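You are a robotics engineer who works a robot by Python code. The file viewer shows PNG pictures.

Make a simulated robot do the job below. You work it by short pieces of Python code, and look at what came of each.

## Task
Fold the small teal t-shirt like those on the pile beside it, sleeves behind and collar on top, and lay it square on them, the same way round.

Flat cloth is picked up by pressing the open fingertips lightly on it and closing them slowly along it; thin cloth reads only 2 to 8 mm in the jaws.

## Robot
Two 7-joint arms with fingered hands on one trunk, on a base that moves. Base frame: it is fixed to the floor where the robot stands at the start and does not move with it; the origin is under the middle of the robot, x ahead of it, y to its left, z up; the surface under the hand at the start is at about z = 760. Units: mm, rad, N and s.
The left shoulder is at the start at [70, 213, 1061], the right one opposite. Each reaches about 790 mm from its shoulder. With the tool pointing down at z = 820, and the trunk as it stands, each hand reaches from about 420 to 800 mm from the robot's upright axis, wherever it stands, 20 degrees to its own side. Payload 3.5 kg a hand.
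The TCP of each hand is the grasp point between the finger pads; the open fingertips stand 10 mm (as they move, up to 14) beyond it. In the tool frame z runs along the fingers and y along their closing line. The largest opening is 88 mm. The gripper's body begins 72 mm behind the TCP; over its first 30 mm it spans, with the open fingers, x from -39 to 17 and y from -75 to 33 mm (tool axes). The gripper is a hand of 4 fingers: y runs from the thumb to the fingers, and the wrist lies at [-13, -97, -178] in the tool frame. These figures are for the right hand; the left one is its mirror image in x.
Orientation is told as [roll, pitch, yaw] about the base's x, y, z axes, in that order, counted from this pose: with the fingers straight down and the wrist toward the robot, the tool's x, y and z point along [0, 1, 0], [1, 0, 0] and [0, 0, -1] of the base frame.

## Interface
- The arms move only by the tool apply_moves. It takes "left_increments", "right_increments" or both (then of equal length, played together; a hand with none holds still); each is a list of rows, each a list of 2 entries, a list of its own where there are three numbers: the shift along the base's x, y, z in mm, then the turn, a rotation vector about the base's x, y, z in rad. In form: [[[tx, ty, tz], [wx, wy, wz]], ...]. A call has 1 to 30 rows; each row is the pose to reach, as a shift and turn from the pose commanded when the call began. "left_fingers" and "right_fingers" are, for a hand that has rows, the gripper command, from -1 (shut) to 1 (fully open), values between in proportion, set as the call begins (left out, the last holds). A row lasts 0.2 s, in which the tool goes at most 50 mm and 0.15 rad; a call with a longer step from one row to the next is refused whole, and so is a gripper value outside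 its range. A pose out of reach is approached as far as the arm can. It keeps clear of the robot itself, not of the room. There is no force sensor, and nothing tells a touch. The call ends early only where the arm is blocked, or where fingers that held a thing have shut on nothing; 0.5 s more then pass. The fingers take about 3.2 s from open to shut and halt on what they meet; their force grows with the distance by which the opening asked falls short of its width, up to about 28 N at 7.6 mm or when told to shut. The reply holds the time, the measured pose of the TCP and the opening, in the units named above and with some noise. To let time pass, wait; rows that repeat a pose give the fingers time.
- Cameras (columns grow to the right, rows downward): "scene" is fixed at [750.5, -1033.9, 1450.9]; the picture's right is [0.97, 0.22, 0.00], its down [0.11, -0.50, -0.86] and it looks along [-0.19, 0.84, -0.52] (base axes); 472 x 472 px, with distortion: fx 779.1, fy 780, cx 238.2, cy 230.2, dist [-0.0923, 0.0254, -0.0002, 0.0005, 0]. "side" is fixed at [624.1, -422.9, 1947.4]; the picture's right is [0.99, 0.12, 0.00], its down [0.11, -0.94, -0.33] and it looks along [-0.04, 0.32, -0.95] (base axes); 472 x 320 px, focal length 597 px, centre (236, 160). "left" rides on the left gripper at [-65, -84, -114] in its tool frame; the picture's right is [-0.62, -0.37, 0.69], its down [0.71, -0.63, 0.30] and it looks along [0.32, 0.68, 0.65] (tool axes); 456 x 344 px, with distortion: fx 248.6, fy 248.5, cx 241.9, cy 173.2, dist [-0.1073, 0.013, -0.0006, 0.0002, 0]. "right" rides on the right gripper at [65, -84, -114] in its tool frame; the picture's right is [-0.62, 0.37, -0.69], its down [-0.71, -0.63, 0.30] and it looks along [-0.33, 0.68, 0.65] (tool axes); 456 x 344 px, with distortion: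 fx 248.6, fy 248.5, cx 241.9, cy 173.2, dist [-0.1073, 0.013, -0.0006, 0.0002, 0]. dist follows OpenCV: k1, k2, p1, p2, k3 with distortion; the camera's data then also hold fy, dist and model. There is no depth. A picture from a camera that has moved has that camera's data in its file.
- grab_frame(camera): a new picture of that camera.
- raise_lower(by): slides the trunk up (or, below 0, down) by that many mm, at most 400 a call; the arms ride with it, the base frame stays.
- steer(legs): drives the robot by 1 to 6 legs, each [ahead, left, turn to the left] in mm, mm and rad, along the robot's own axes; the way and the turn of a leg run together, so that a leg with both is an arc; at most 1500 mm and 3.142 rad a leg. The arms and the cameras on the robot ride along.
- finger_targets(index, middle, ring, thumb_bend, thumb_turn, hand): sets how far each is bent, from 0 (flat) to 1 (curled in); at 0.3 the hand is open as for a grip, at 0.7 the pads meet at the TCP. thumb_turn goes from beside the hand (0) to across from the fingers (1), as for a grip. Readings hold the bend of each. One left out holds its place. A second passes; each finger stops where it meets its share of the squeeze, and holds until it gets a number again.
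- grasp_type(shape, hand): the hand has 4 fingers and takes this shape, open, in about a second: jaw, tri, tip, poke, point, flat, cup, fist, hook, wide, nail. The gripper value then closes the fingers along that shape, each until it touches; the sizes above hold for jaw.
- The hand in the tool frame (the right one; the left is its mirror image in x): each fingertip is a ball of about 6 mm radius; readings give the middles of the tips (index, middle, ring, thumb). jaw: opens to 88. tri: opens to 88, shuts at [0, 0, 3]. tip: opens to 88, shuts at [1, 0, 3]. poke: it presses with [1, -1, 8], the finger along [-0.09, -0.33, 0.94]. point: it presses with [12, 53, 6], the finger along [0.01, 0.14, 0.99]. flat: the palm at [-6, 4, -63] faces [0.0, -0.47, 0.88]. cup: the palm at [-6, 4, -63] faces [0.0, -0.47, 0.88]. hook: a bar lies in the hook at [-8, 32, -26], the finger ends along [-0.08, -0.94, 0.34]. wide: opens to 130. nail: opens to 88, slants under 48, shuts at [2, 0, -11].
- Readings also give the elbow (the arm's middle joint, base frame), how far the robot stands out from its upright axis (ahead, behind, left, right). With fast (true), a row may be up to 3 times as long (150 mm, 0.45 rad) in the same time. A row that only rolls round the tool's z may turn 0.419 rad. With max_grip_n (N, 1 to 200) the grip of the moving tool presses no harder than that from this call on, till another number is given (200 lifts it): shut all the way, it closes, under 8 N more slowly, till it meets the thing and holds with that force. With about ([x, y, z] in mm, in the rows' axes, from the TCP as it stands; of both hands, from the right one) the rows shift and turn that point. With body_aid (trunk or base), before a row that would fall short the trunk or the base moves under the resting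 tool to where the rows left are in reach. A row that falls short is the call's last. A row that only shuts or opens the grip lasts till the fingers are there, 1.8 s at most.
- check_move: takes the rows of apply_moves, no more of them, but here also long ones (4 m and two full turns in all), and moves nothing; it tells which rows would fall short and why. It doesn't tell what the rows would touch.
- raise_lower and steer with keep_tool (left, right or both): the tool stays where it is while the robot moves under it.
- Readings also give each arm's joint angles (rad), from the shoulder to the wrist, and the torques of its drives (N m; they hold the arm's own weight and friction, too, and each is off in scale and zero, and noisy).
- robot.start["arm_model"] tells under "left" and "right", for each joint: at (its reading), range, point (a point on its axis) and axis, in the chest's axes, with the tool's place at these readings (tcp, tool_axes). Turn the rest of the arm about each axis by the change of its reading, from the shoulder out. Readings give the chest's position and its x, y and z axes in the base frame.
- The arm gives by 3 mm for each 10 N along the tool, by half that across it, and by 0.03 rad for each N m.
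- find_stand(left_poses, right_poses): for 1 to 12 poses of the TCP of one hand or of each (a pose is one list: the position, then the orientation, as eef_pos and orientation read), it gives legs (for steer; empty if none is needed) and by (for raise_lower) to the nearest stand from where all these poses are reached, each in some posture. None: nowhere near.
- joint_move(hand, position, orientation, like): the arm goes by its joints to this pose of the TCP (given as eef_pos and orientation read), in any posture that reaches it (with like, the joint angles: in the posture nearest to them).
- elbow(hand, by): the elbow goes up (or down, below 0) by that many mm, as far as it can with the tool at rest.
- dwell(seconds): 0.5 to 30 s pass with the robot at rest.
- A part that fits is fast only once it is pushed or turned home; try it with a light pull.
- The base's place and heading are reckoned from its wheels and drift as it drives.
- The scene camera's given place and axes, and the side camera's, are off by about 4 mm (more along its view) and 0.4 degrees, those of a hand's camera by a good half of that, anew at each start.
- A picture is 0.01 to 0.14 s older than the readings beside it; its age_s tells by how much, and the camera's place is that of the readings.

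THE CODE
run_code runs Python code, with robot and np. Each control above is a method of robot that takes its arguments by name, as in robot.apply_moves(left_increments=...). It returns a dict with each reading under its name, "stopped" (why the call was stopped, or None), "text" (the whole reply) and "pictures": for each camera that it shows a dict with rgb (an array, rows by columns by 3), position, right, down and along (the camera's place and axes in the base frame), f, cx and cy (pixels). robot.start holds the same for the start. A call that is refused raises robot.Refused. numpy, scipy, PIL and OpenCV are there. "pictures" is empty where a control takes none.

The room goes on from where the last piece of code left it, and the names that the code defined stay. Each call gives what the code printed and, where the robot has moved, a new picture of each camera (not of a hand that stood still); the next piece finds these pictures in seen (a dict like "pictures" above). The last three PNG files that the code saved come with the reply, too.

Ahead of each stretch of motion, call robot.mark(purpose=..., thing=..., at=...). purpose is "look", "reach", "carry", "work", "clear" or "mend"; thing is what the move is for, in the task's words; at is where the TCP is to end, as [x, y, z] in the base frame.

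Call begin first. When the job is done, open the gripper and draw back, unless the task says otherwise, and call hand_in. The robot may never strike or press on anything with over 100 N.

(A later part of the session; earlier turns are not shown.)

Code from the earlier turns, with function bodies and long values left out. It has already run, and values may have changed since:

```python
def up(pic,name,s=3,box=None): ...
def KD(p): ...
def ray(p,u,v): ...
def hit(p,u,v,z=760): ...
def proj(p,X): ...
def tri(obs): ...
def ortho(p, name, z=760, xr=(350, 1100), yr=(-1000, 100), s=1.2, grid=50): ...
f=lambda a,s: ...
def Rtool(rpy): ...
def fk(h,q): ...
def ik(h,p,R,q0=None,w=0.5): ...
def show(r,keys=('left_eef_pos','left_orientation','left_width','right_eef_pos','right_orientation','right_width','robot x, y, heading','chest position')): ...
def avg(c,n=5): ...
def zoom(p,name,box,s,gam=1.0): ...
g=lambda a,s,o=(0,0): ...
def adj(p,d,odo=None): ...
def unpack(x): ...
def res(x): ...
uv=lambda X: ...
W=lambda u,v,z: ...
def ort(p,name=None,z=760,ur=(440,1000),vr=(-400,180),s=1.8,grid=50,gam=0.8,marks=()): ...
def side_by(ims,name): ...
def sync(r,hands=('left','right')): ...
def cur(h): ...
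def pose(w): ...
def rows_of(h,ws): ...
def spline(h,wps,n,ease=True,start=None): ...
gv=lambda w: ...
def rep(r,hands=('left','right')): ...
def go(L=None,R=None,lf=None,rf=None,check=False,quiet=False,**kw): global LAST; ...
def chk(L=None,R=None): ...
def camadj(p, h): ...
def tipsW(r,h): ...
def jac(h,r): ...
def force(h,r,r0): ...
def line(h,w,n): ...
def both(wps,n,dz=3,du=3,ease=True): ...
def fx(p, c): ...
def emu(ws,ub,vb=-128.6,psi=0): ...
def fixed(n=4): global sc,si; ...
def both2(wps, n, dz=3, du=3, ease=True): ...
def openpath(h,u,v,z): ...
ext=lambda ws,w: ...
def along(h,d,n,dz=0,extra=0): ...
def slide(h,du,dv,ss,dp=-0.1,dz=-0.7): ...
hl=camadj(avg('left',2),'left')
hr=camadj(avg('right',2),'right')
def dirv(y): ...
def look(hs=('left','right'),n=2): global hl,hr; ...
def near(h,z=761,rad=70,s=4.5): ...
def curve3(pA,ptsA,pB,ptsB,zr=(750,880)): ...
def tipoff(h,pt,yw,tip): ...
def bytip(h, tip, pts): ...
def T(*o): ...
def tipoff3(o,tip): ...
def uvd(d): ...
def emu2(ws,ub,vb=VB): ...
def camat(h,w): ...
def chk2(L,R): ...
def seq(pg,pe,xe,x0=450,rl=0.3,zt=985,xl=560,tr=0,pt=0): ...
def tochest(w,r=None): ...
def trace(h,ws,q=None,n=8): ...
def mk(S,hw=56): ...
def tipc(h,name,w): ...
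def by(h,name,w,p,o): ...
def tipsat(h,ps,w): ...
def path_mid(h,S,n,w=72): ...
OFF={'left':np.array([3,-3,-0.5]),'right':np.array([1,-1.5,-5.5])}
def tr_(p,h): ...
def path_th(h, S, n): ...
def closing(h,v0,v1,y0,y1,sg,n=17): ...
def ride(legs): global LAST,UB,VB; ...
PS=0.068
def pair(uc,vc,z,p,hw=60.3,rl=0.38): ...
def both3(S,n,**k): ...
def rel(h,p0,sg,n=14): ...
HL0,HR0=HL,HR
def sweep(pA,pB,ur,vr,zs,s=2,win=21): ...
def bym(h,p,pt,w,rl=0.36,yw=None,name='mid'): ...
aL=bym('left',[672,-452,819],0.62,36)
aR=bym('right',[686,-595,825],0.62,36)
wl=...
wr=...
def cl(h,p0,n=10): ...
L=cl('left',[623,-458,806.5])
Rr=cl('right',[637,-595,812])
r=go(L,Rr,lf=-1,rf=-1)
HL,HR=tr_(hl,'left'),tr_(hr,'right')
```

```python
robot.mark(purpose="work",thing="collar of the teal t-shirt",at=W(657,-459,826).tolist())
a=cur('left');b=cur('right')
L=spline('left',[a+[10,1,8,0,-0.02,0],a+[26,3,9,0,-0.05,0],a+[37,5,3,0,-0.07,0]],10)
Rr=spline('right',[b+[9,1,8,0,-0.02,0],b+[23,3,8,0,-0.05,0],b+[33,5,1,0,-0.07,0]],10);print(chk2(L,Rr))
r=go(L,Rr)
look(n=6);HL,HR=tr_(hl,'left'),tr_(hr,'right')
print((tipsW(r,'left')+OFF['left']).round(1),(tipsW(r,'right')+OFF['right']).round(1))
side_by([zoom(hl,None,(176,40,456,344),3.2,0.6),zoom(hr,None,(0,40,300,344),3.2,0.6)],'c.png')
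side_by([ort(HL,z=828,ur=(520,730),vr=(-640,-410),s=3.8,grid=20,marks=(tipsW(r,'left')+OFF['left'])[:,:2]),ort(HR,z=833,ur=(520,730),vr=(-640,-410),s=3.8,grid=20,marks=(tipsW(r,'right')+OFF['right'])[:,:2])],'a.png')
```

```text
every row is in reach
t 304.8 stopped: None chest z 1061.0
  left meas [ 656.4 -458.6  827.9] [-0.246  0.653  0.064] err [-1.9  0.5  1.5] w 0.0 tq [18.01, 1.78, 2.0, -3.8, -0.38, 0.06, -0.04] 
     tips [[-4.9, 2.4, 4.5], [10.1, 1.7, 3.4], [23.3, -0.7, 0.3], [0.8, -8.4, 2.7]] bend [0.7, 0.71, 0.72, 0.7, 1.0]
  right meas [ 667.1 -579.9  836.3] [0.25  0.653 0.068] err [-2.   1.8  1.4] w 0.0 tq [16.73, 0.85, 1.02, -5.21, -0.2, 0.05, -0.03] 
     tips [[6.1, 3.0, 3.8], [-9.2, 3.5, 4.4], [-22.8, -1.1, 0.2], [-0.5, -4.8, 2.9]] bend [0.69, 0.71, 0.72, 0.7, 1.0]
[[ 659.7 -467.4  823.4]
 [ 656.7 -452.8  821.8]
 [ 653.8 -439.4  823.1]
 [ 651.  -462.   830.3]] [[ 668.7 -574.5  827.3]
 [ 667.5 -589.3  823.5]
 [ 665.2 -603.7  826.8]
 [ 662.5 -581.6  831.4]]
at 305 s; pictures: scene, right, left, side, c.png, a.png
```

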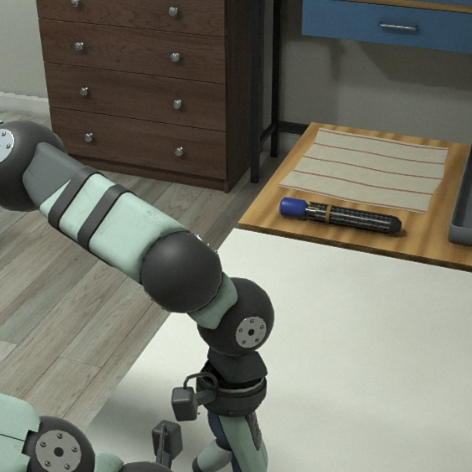

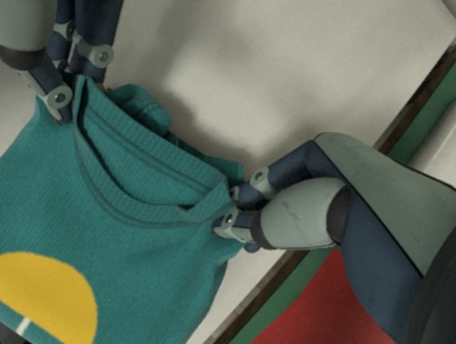

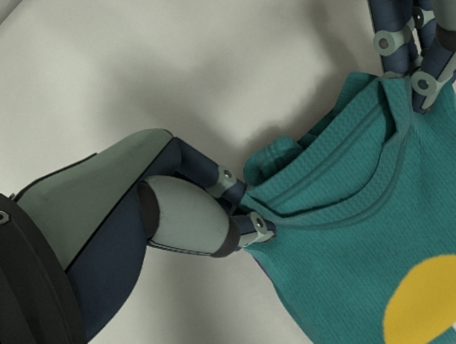

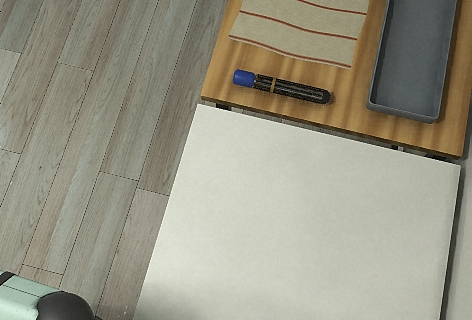

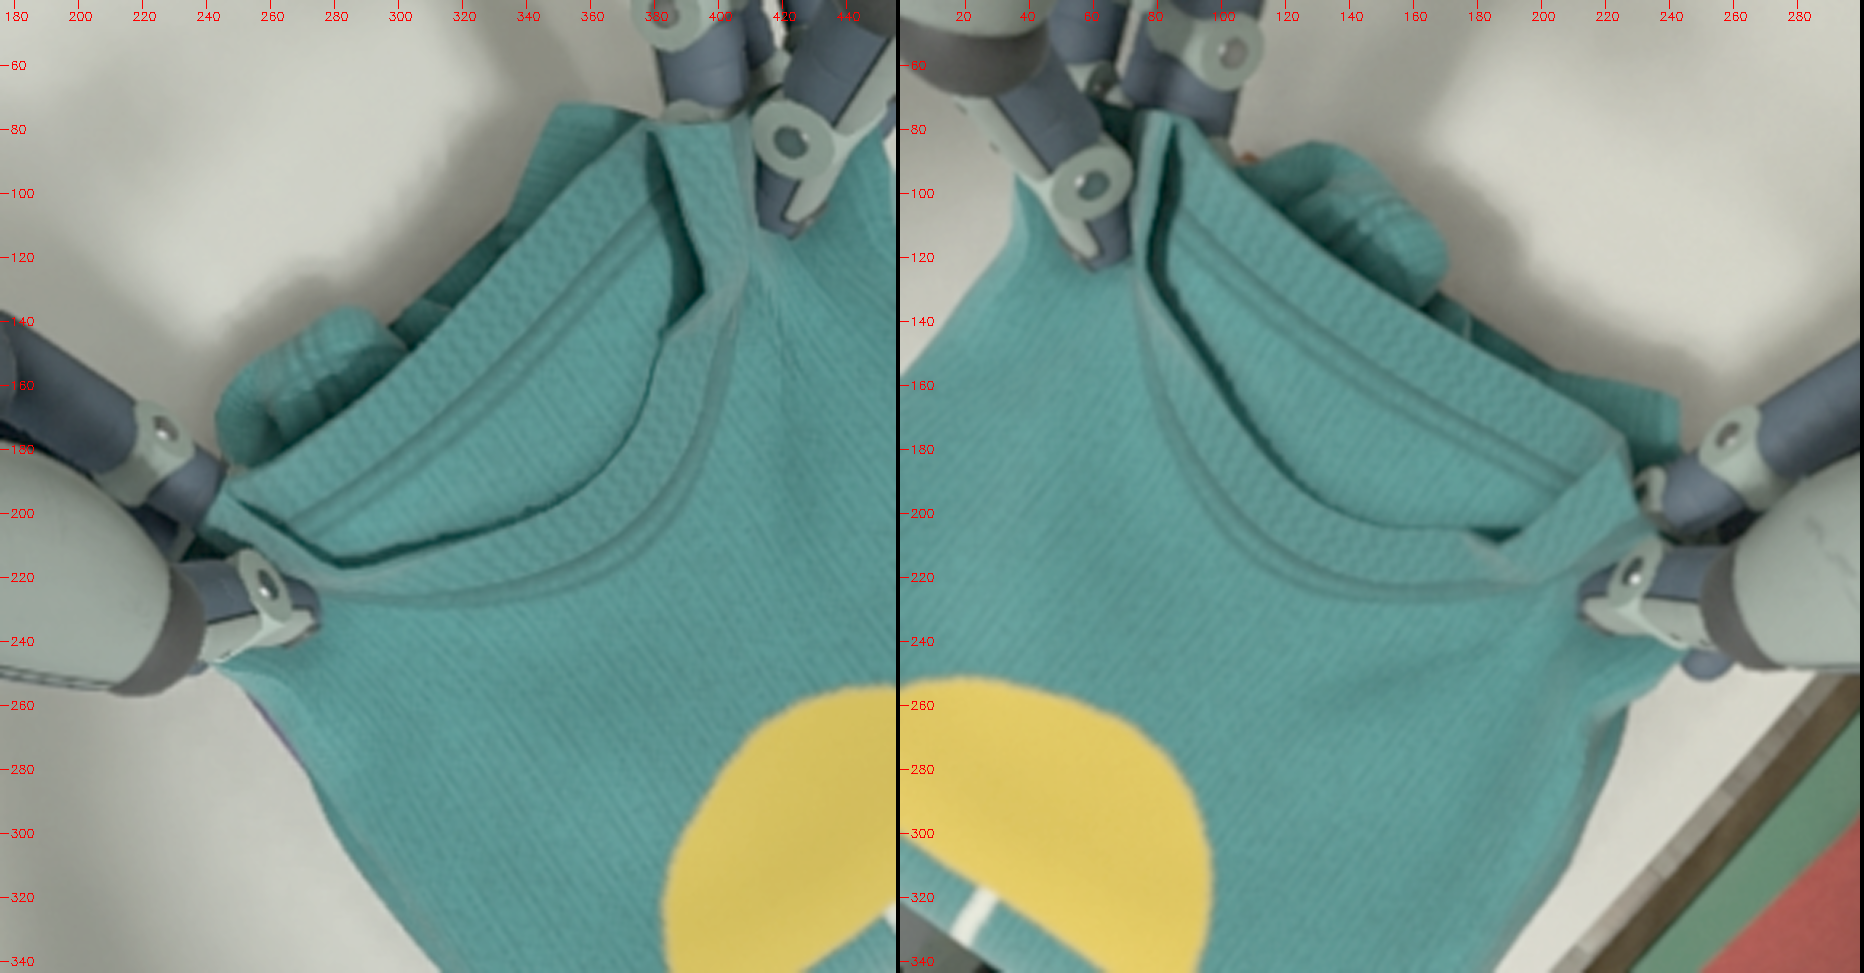

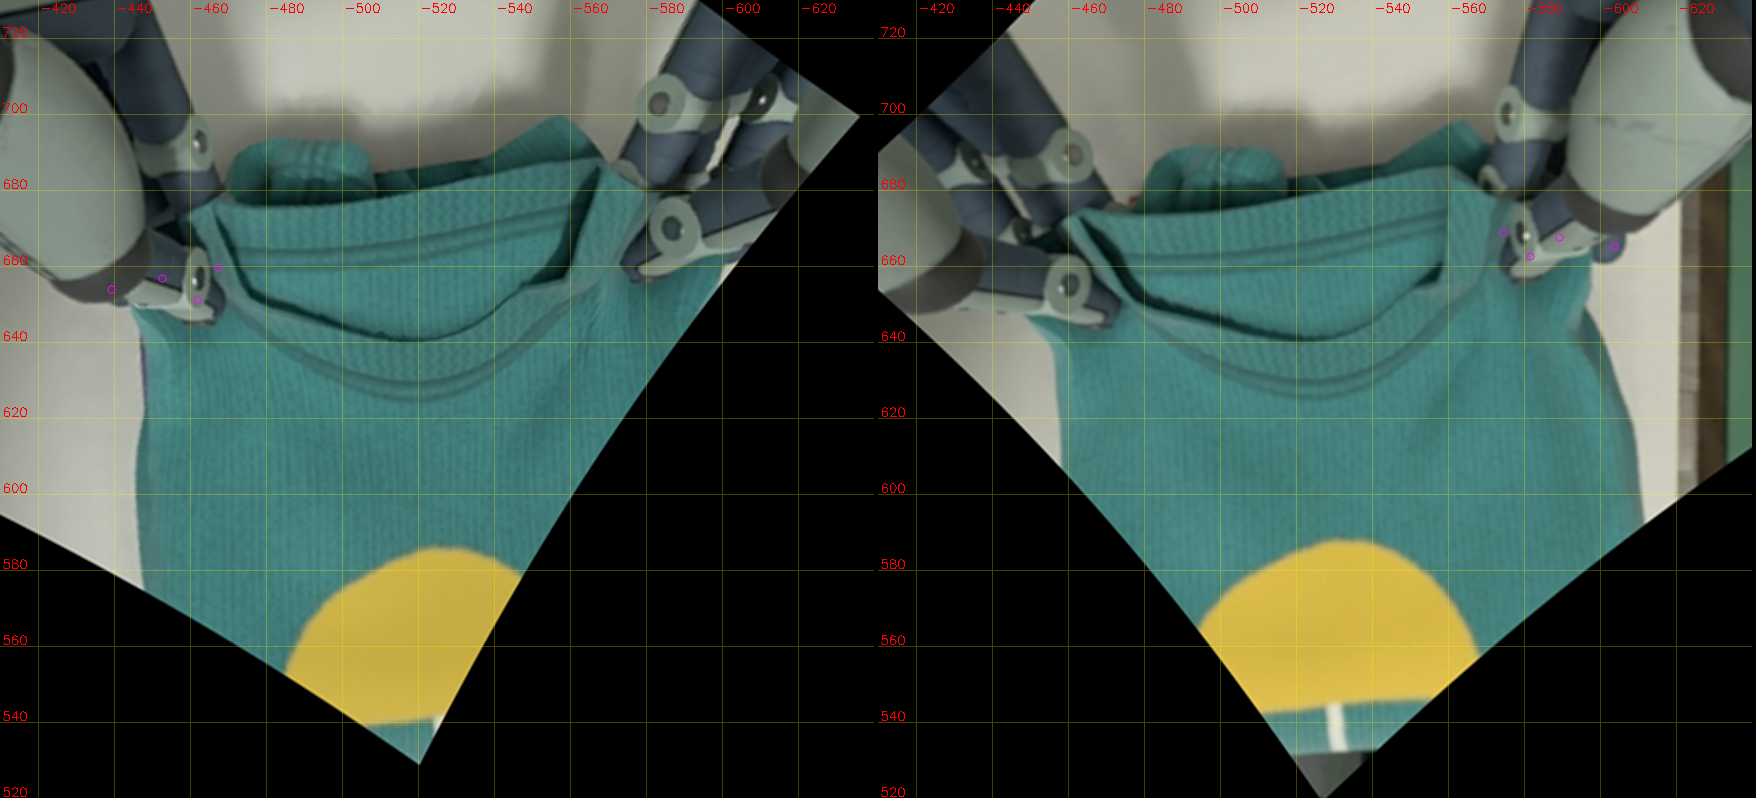

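```python
robot.mark(purpose="carry",thing="folded teal t-shirt (square it on the pile)",at=W(640,-459,816).tolist())
a=cur('left');b=cur('right')
L=spline('left',[a+[-1,0,-11,0,0.03,0],a+[-8,0,-13,0,0.05,0],a+[-16,0,-13,0,0.06,0]],9)
Rr=spline('right',[b+[-1,0,-9,0,0.03,0],b+[-8,0,-11,0,0.05,0],b+[-17,0,-11,0,0.06,0]],9);print(chk2(L,Rr))
r=go(L,Rr)
look(n=6);HL,HR=tr_(hl,'left'),tr_(hr,'right')
print((tipsW(r,'left')+OFF['left']).round(1),(tipsW(r,'right')+OFF['right']).round(1))
side_by([zoom(hl,None,(176,40,456,344),3.2,0.6),zoom(hr,None,(0,40,300,344),3.2,0.6)],'c.png')
side_by([ort(HL,z=828,ur=(500,720),vr=(-640,-410),s=3.8,grid=20,marks=(tipsW(r,'left')+OFF['left'])[:,:2]),ort(HR,z=828,ur=(500,720),vr=(-640,-410),s=3.8,grid=20,marks=(tipsW(r,'right')+OFF['right'])[:,:2])],'a.png')
print(uv(HL['position']).round(),uv(HR['position']).round())
```

```text
every row is in reach
t 307.1 stopped: None chest z 1061.0
  left meas [ 640.1 -458.2  815.2] [-0.257  0.71   0.06 ] err [-2.2  0.9  1.8] w 0.0 tq [17.06, 0.62, 1.97, -3.39, -0.26, -0.15, -0.06] 
     tips [[-4.9, 2.4, 4.5], [10.1, 1.7, 3.4], [23.3, -0.7, 0.3], [0.8, -8.4, 2.7]] bend [0.7, 0.71, 0.72, 0.7, 1.0]
  right meas [ 650.5 -579.6  825.9] [0.245 0.712 0.066] err [-1.6  2.1  2. ] w 0.0 tq [16.56, 1.03, 1.23, -4.58, -0.12, 0.0, -0.01] 
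     tips [[6.1, 3.0, 3.8], [-9.2, 3.5, 4.4], [-22.8, -1.1, 0.2], [-0.5, -4.8, 2.9]] bend [0.69, 0.71, 0.72, 0.7, 1.0]
[[ 643.2 -467.1  810.8]
 [ 640.  -452.5  809.2]
 [ 637.2 -439.1  810.4]
 [ 634.9 -461.6  818. ]] [[ 651.9 -574.2  816.8]
 [ 650.5 -589.1  813.2]
 [ 648.4 -603.4  816.8]
 [ 646.  -581.3  821.3]]
[ 664. -493.  964.] [ 668. -544.  970.]
at 307 s; pictures: scene, right, left, side, c.png, a.png
```

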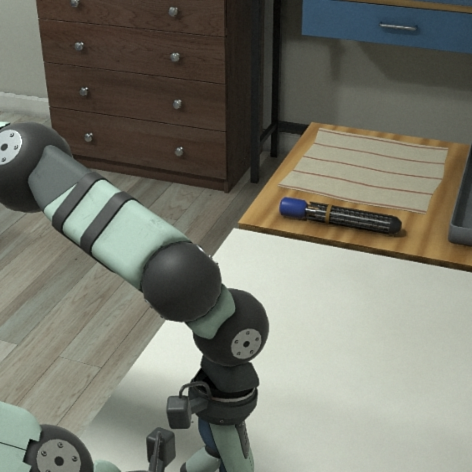

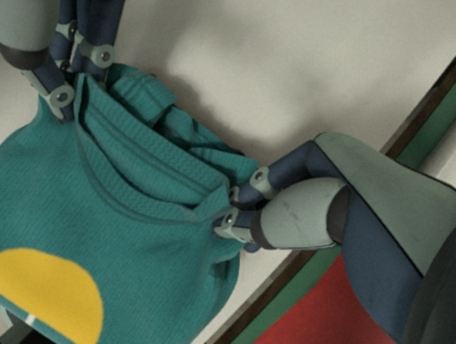

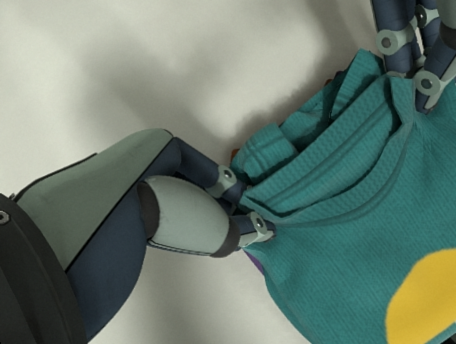

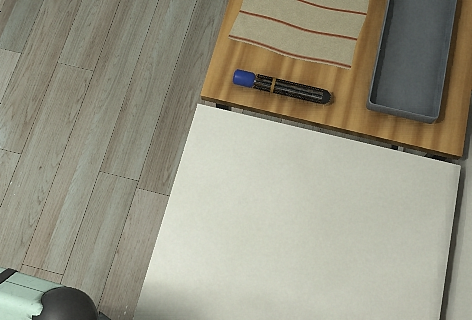

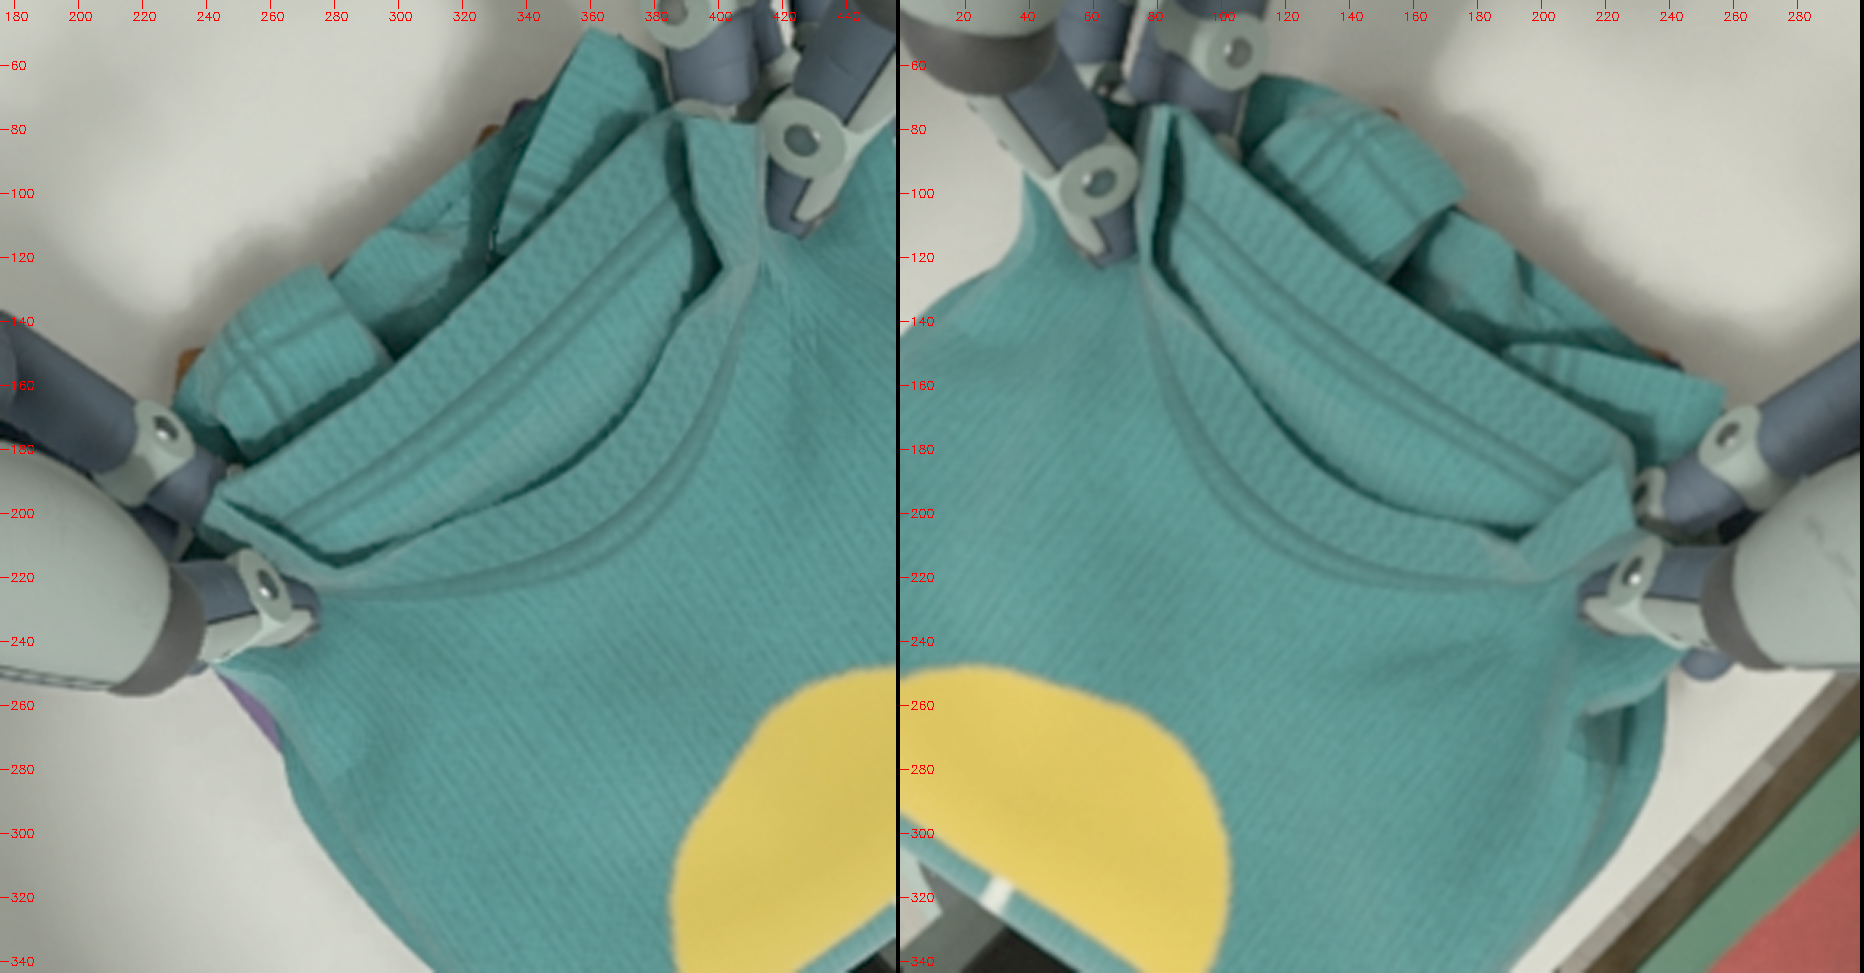

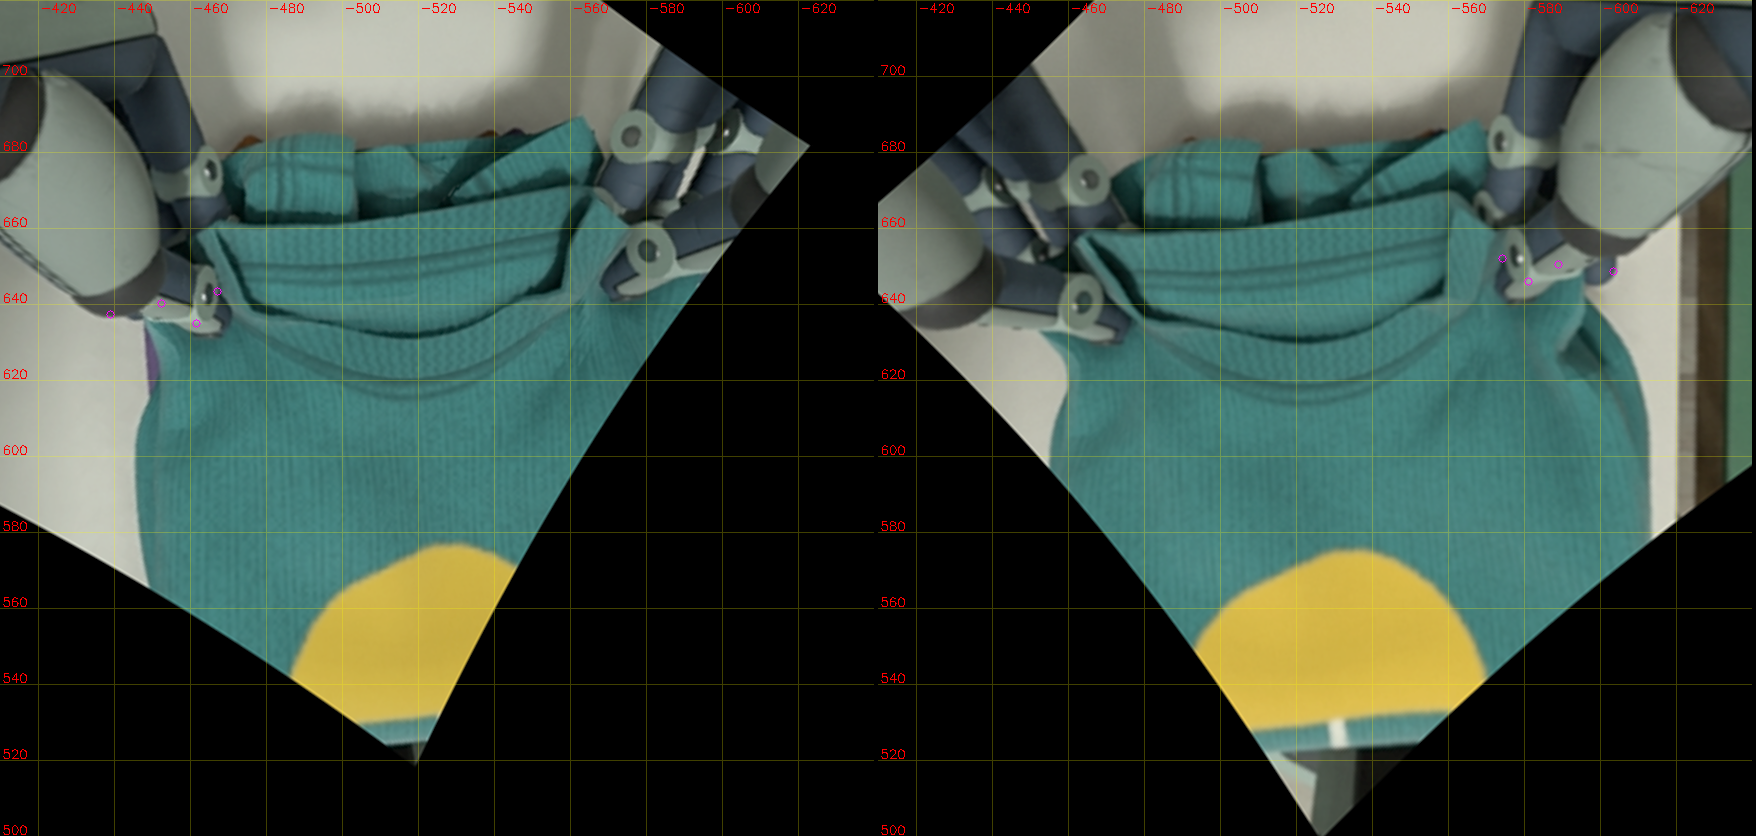

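```python
robot.mark(purpose="mend",thing="cross fold of the teal t-shirt",at=W(690,-456,835).tolist())
a=cur('left');b=cur('right')
L=spline('left',[a+[0,0,25,0,-0.04,0],a+[8,0.5,52,0,-0.1,0],a+[30,2,52,0,-0.15,0],a+[48,3,30,0,-0.18,0]],14)
Rr=spline('right',[b+[0,0,22,0,-0.04,0],b+[8,0.5,47,0,-0.1,0],b+[30,2,47,0,-0.15,0],b+[47,3,25,0,-0.18,0]],14)
print(chk2(list(L)+[a+[52,3,-2,0,-0.15,0]],list(Rr)+[b+[51,3,-7,0,-0.15,0]]))
r=go(L,Rr)
look(n=6);HL,HR=tr_(hl,'left'),tr_(hr,'right')
print((tipsW(r,'left')+OFF['left']).round(1),(tipsW(r,'right')+OFF['right']).round(1))
side_by([zoom(hl,None,(176,40,456,344),3.2,0.6),zoom(hr,None,(0,40,300,344),3.2,0.6)],'c.png')
side_by([ort(HL,z=828,ur=(520,740),vr=(-640,-410),s=3.8,grid=20,marks=(tipsW(r,'left')+OFF['left'])[:,:2]),ort(HR,z=828,ur=(520,740),vr=(-640,-410),s=3.8,grid=20,marks=(tipsW(r,'right')+OFF['right'])[:,:2])],'a.png')
print(uv(HL['position']).round(),uv(HR['position']).round())
```

```text
every row is in reach
t 310.4 stopped: None chest z 1059.7
  left meas [ 688.1 -455.4  845. ] [-0.246  0.532  0.062] err [-2.1  0.8  1.6] w 0.0 tq [18.61, 1.41, 1.89, -3.75, -0.47, 0.14, 0.01] 
     tips [[-4.6, 2.7, 3.6], [10.1, 1.7, 3.4], [23.3, -0.7, 0.3], [0.8, -8.4, 2.7]] bend [0.7, 0.71, 0.72, 0.7, 1.0]
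  right meas [ 697.5 -576.7  850.3] [0.253 0.534 0.071] err [-1.7  2.   1.4] w 0.0 tq [17.39, 1.26, 0.94, -5.1, -0.18, 0.2, -0.03] 
     tips [[6.1, 3.0, 3.8], [-9.2, 3.5, 4.4], [-22.8, -1.1, 0.2], [-0.5, -4.8, 2.9]] bend [0.69, 0.71, 0.72, 0.7, 1.0]
[[ 692.6 -463.7  841.1]
 [ 689.1 -449.5  838.7]
 [ 686.1 -436.1  839.7]
 [ 682.5 -458.8  846.3]] [[ 699.5 -571.3  841.4]
 [ 698.7 -586.   837.4]
 [ 696.1 -600.5  840.3]
 [ 692.8 -578.4  844.7]]
[ 685. -493.  995.] [ 689. -544.  996.]
at 310 s; pictures: scene, right, left, side, c.png, a.png
```

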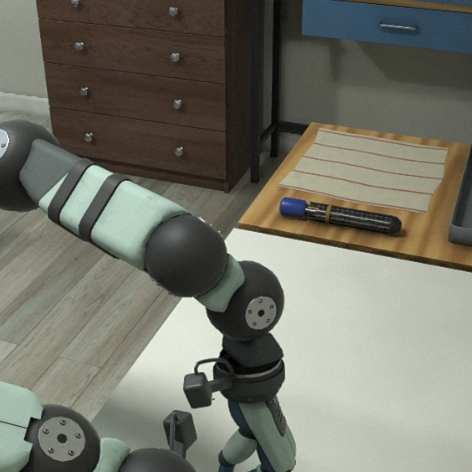

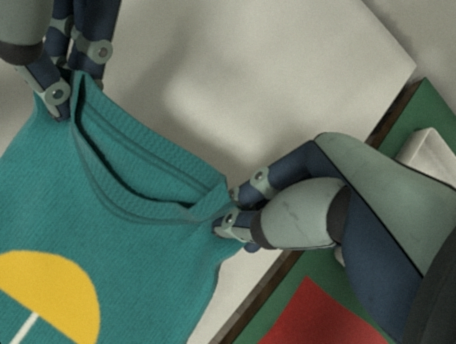

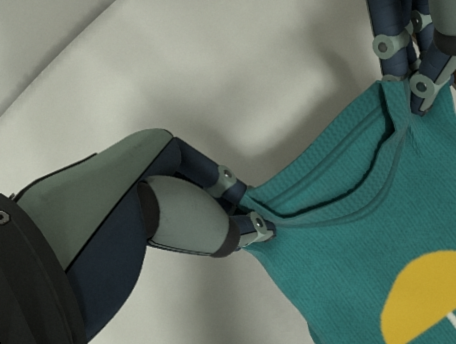

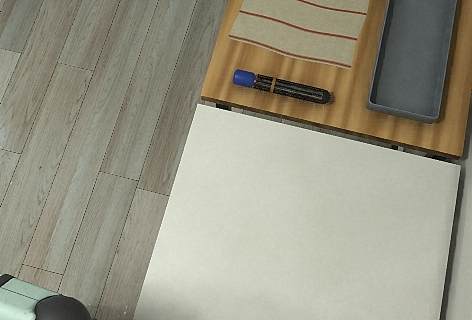

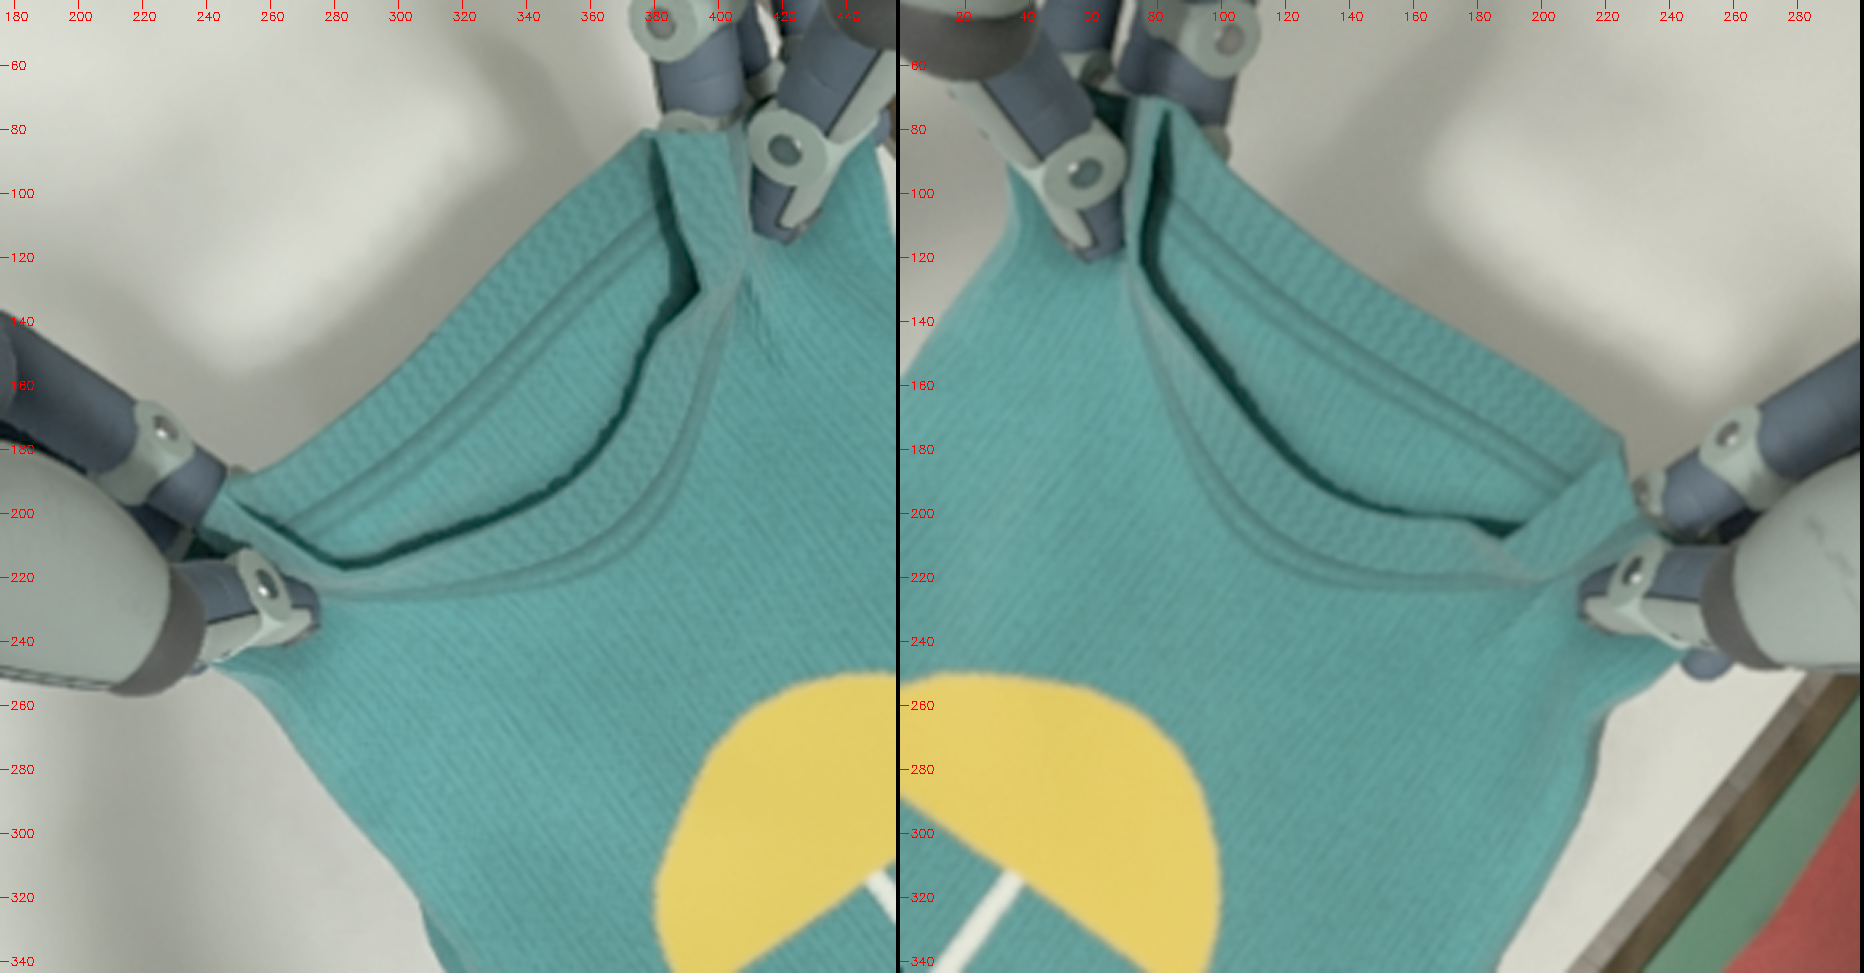

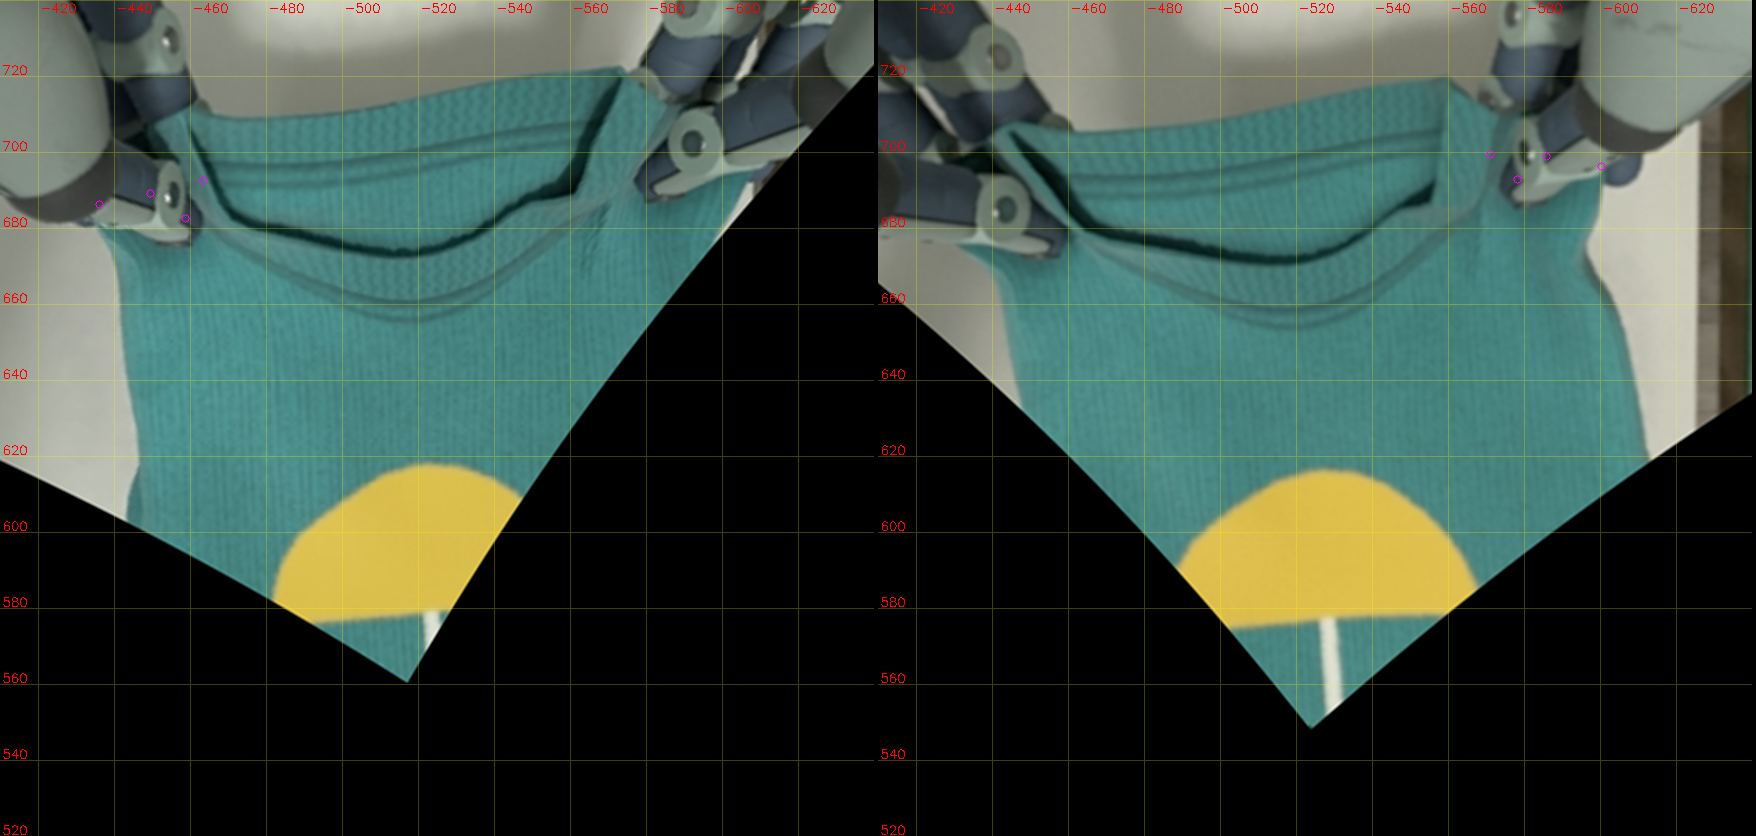

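```python
robot.mark(purpose="carry",thing="folded teal t-shirt (square it on the pile)",at=W(654,-457,813).tolist())
a=cur('left');b=cur('right')
L=spline('left',[a+[5,0,-18,0,0.01,0],a+[3,0,-32,0,0.03,0],a+[-12,-1,-33,0,0.08,0],a+[-33,-2,-33,0,0.15,0]],14)
Rr=spline('right',[b+[5,0,-17,0,0.01,0],b+[3,0,-30,0,0.03,0],b+[-12,-1,-31,0,0.08,0],b+[-34,-2,-31,0,0.15,0]],14)
print(chk2(L,Rr))
r=go(L,Rr)
look(n=6);HL,HR=tr_(hl,'left'),tr_(hr,'right')
print((tipsW(r,'left')+OFF['left']).round(1),(tipsW(r,'right')+OFF['right']).round(1))
side_by([zoom(hl,None,(176,40,456,344),3.2,0.6),zoom(hr,None,(0,40,300,344),3.2,0.6)],'c.png')
side_by([ort(HL,z=828,ur=(500,720),vr=(-640,-410),s=3.8,grid=20,marks=(tipsW(r,'left')+OFF['left'])[:,:2]),ort(HR,z=828,ur=(500,720),vr=(-640,-410),s=3.8,grid=20,marks=(tipsW(r,'right')+OFF['right'])[:,:2])],'a.png')
print(uv(HL['position']).round(),uv(HR['position']).round())
```

```text
every row is in reach
t 313.7 stopped: None chest z 1059.7
  left meas [ 655.4 -457.2  811.8] [-0.244  0.677  0.066] err [-1.9  0.9  1.4] w 0.0 tq [17.02, 0.37, 1.59, -3.69, -0.29, -0.1, -0.05] 
     tips [[-4.6, 1.0, 4.4], [10.1, 1.7, 3.4], [23.3, -0.7, 0.3], [0.8, -8.4, 2.7]] bend [0.7, 0.71, 0.72, 0.7, 1.0]
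  right meas [ 663.3 -578.7  819.3] [0.243 0.683 0.064] err [-1.8  2.   1.4] w 0.0 tq [16.03, 0.52, 1.06, -4.92, -0.13, -0.16, -0.04] 
     tips [[6.1, 3.0, 3.8], [-9.2, 3.5, 4.4], [-22.8, -1.1, 0.2], [0.3, -4.3, 3.2]] bend [0.69, 0.71, 0.72, 0.7, 1.0]
[[ 657.5 -465.8  808.2]
 [ 655.5 -451.4  805.8]
 [ 652.6 -438.   807.1]
 [ 650.1 -460.6  814.4]] [[ 664.8 -573.3  810.2]
 [ 663.5 -588.2  806.6]
 [ 661.3 -602.5  810.1]
 [ 659.  -579.5  814.2]]
[ 675. -494.  962.] [ 677. -544.  964.]
at 314 s; pictures: scene, right, left, side, c.png, a.png
```

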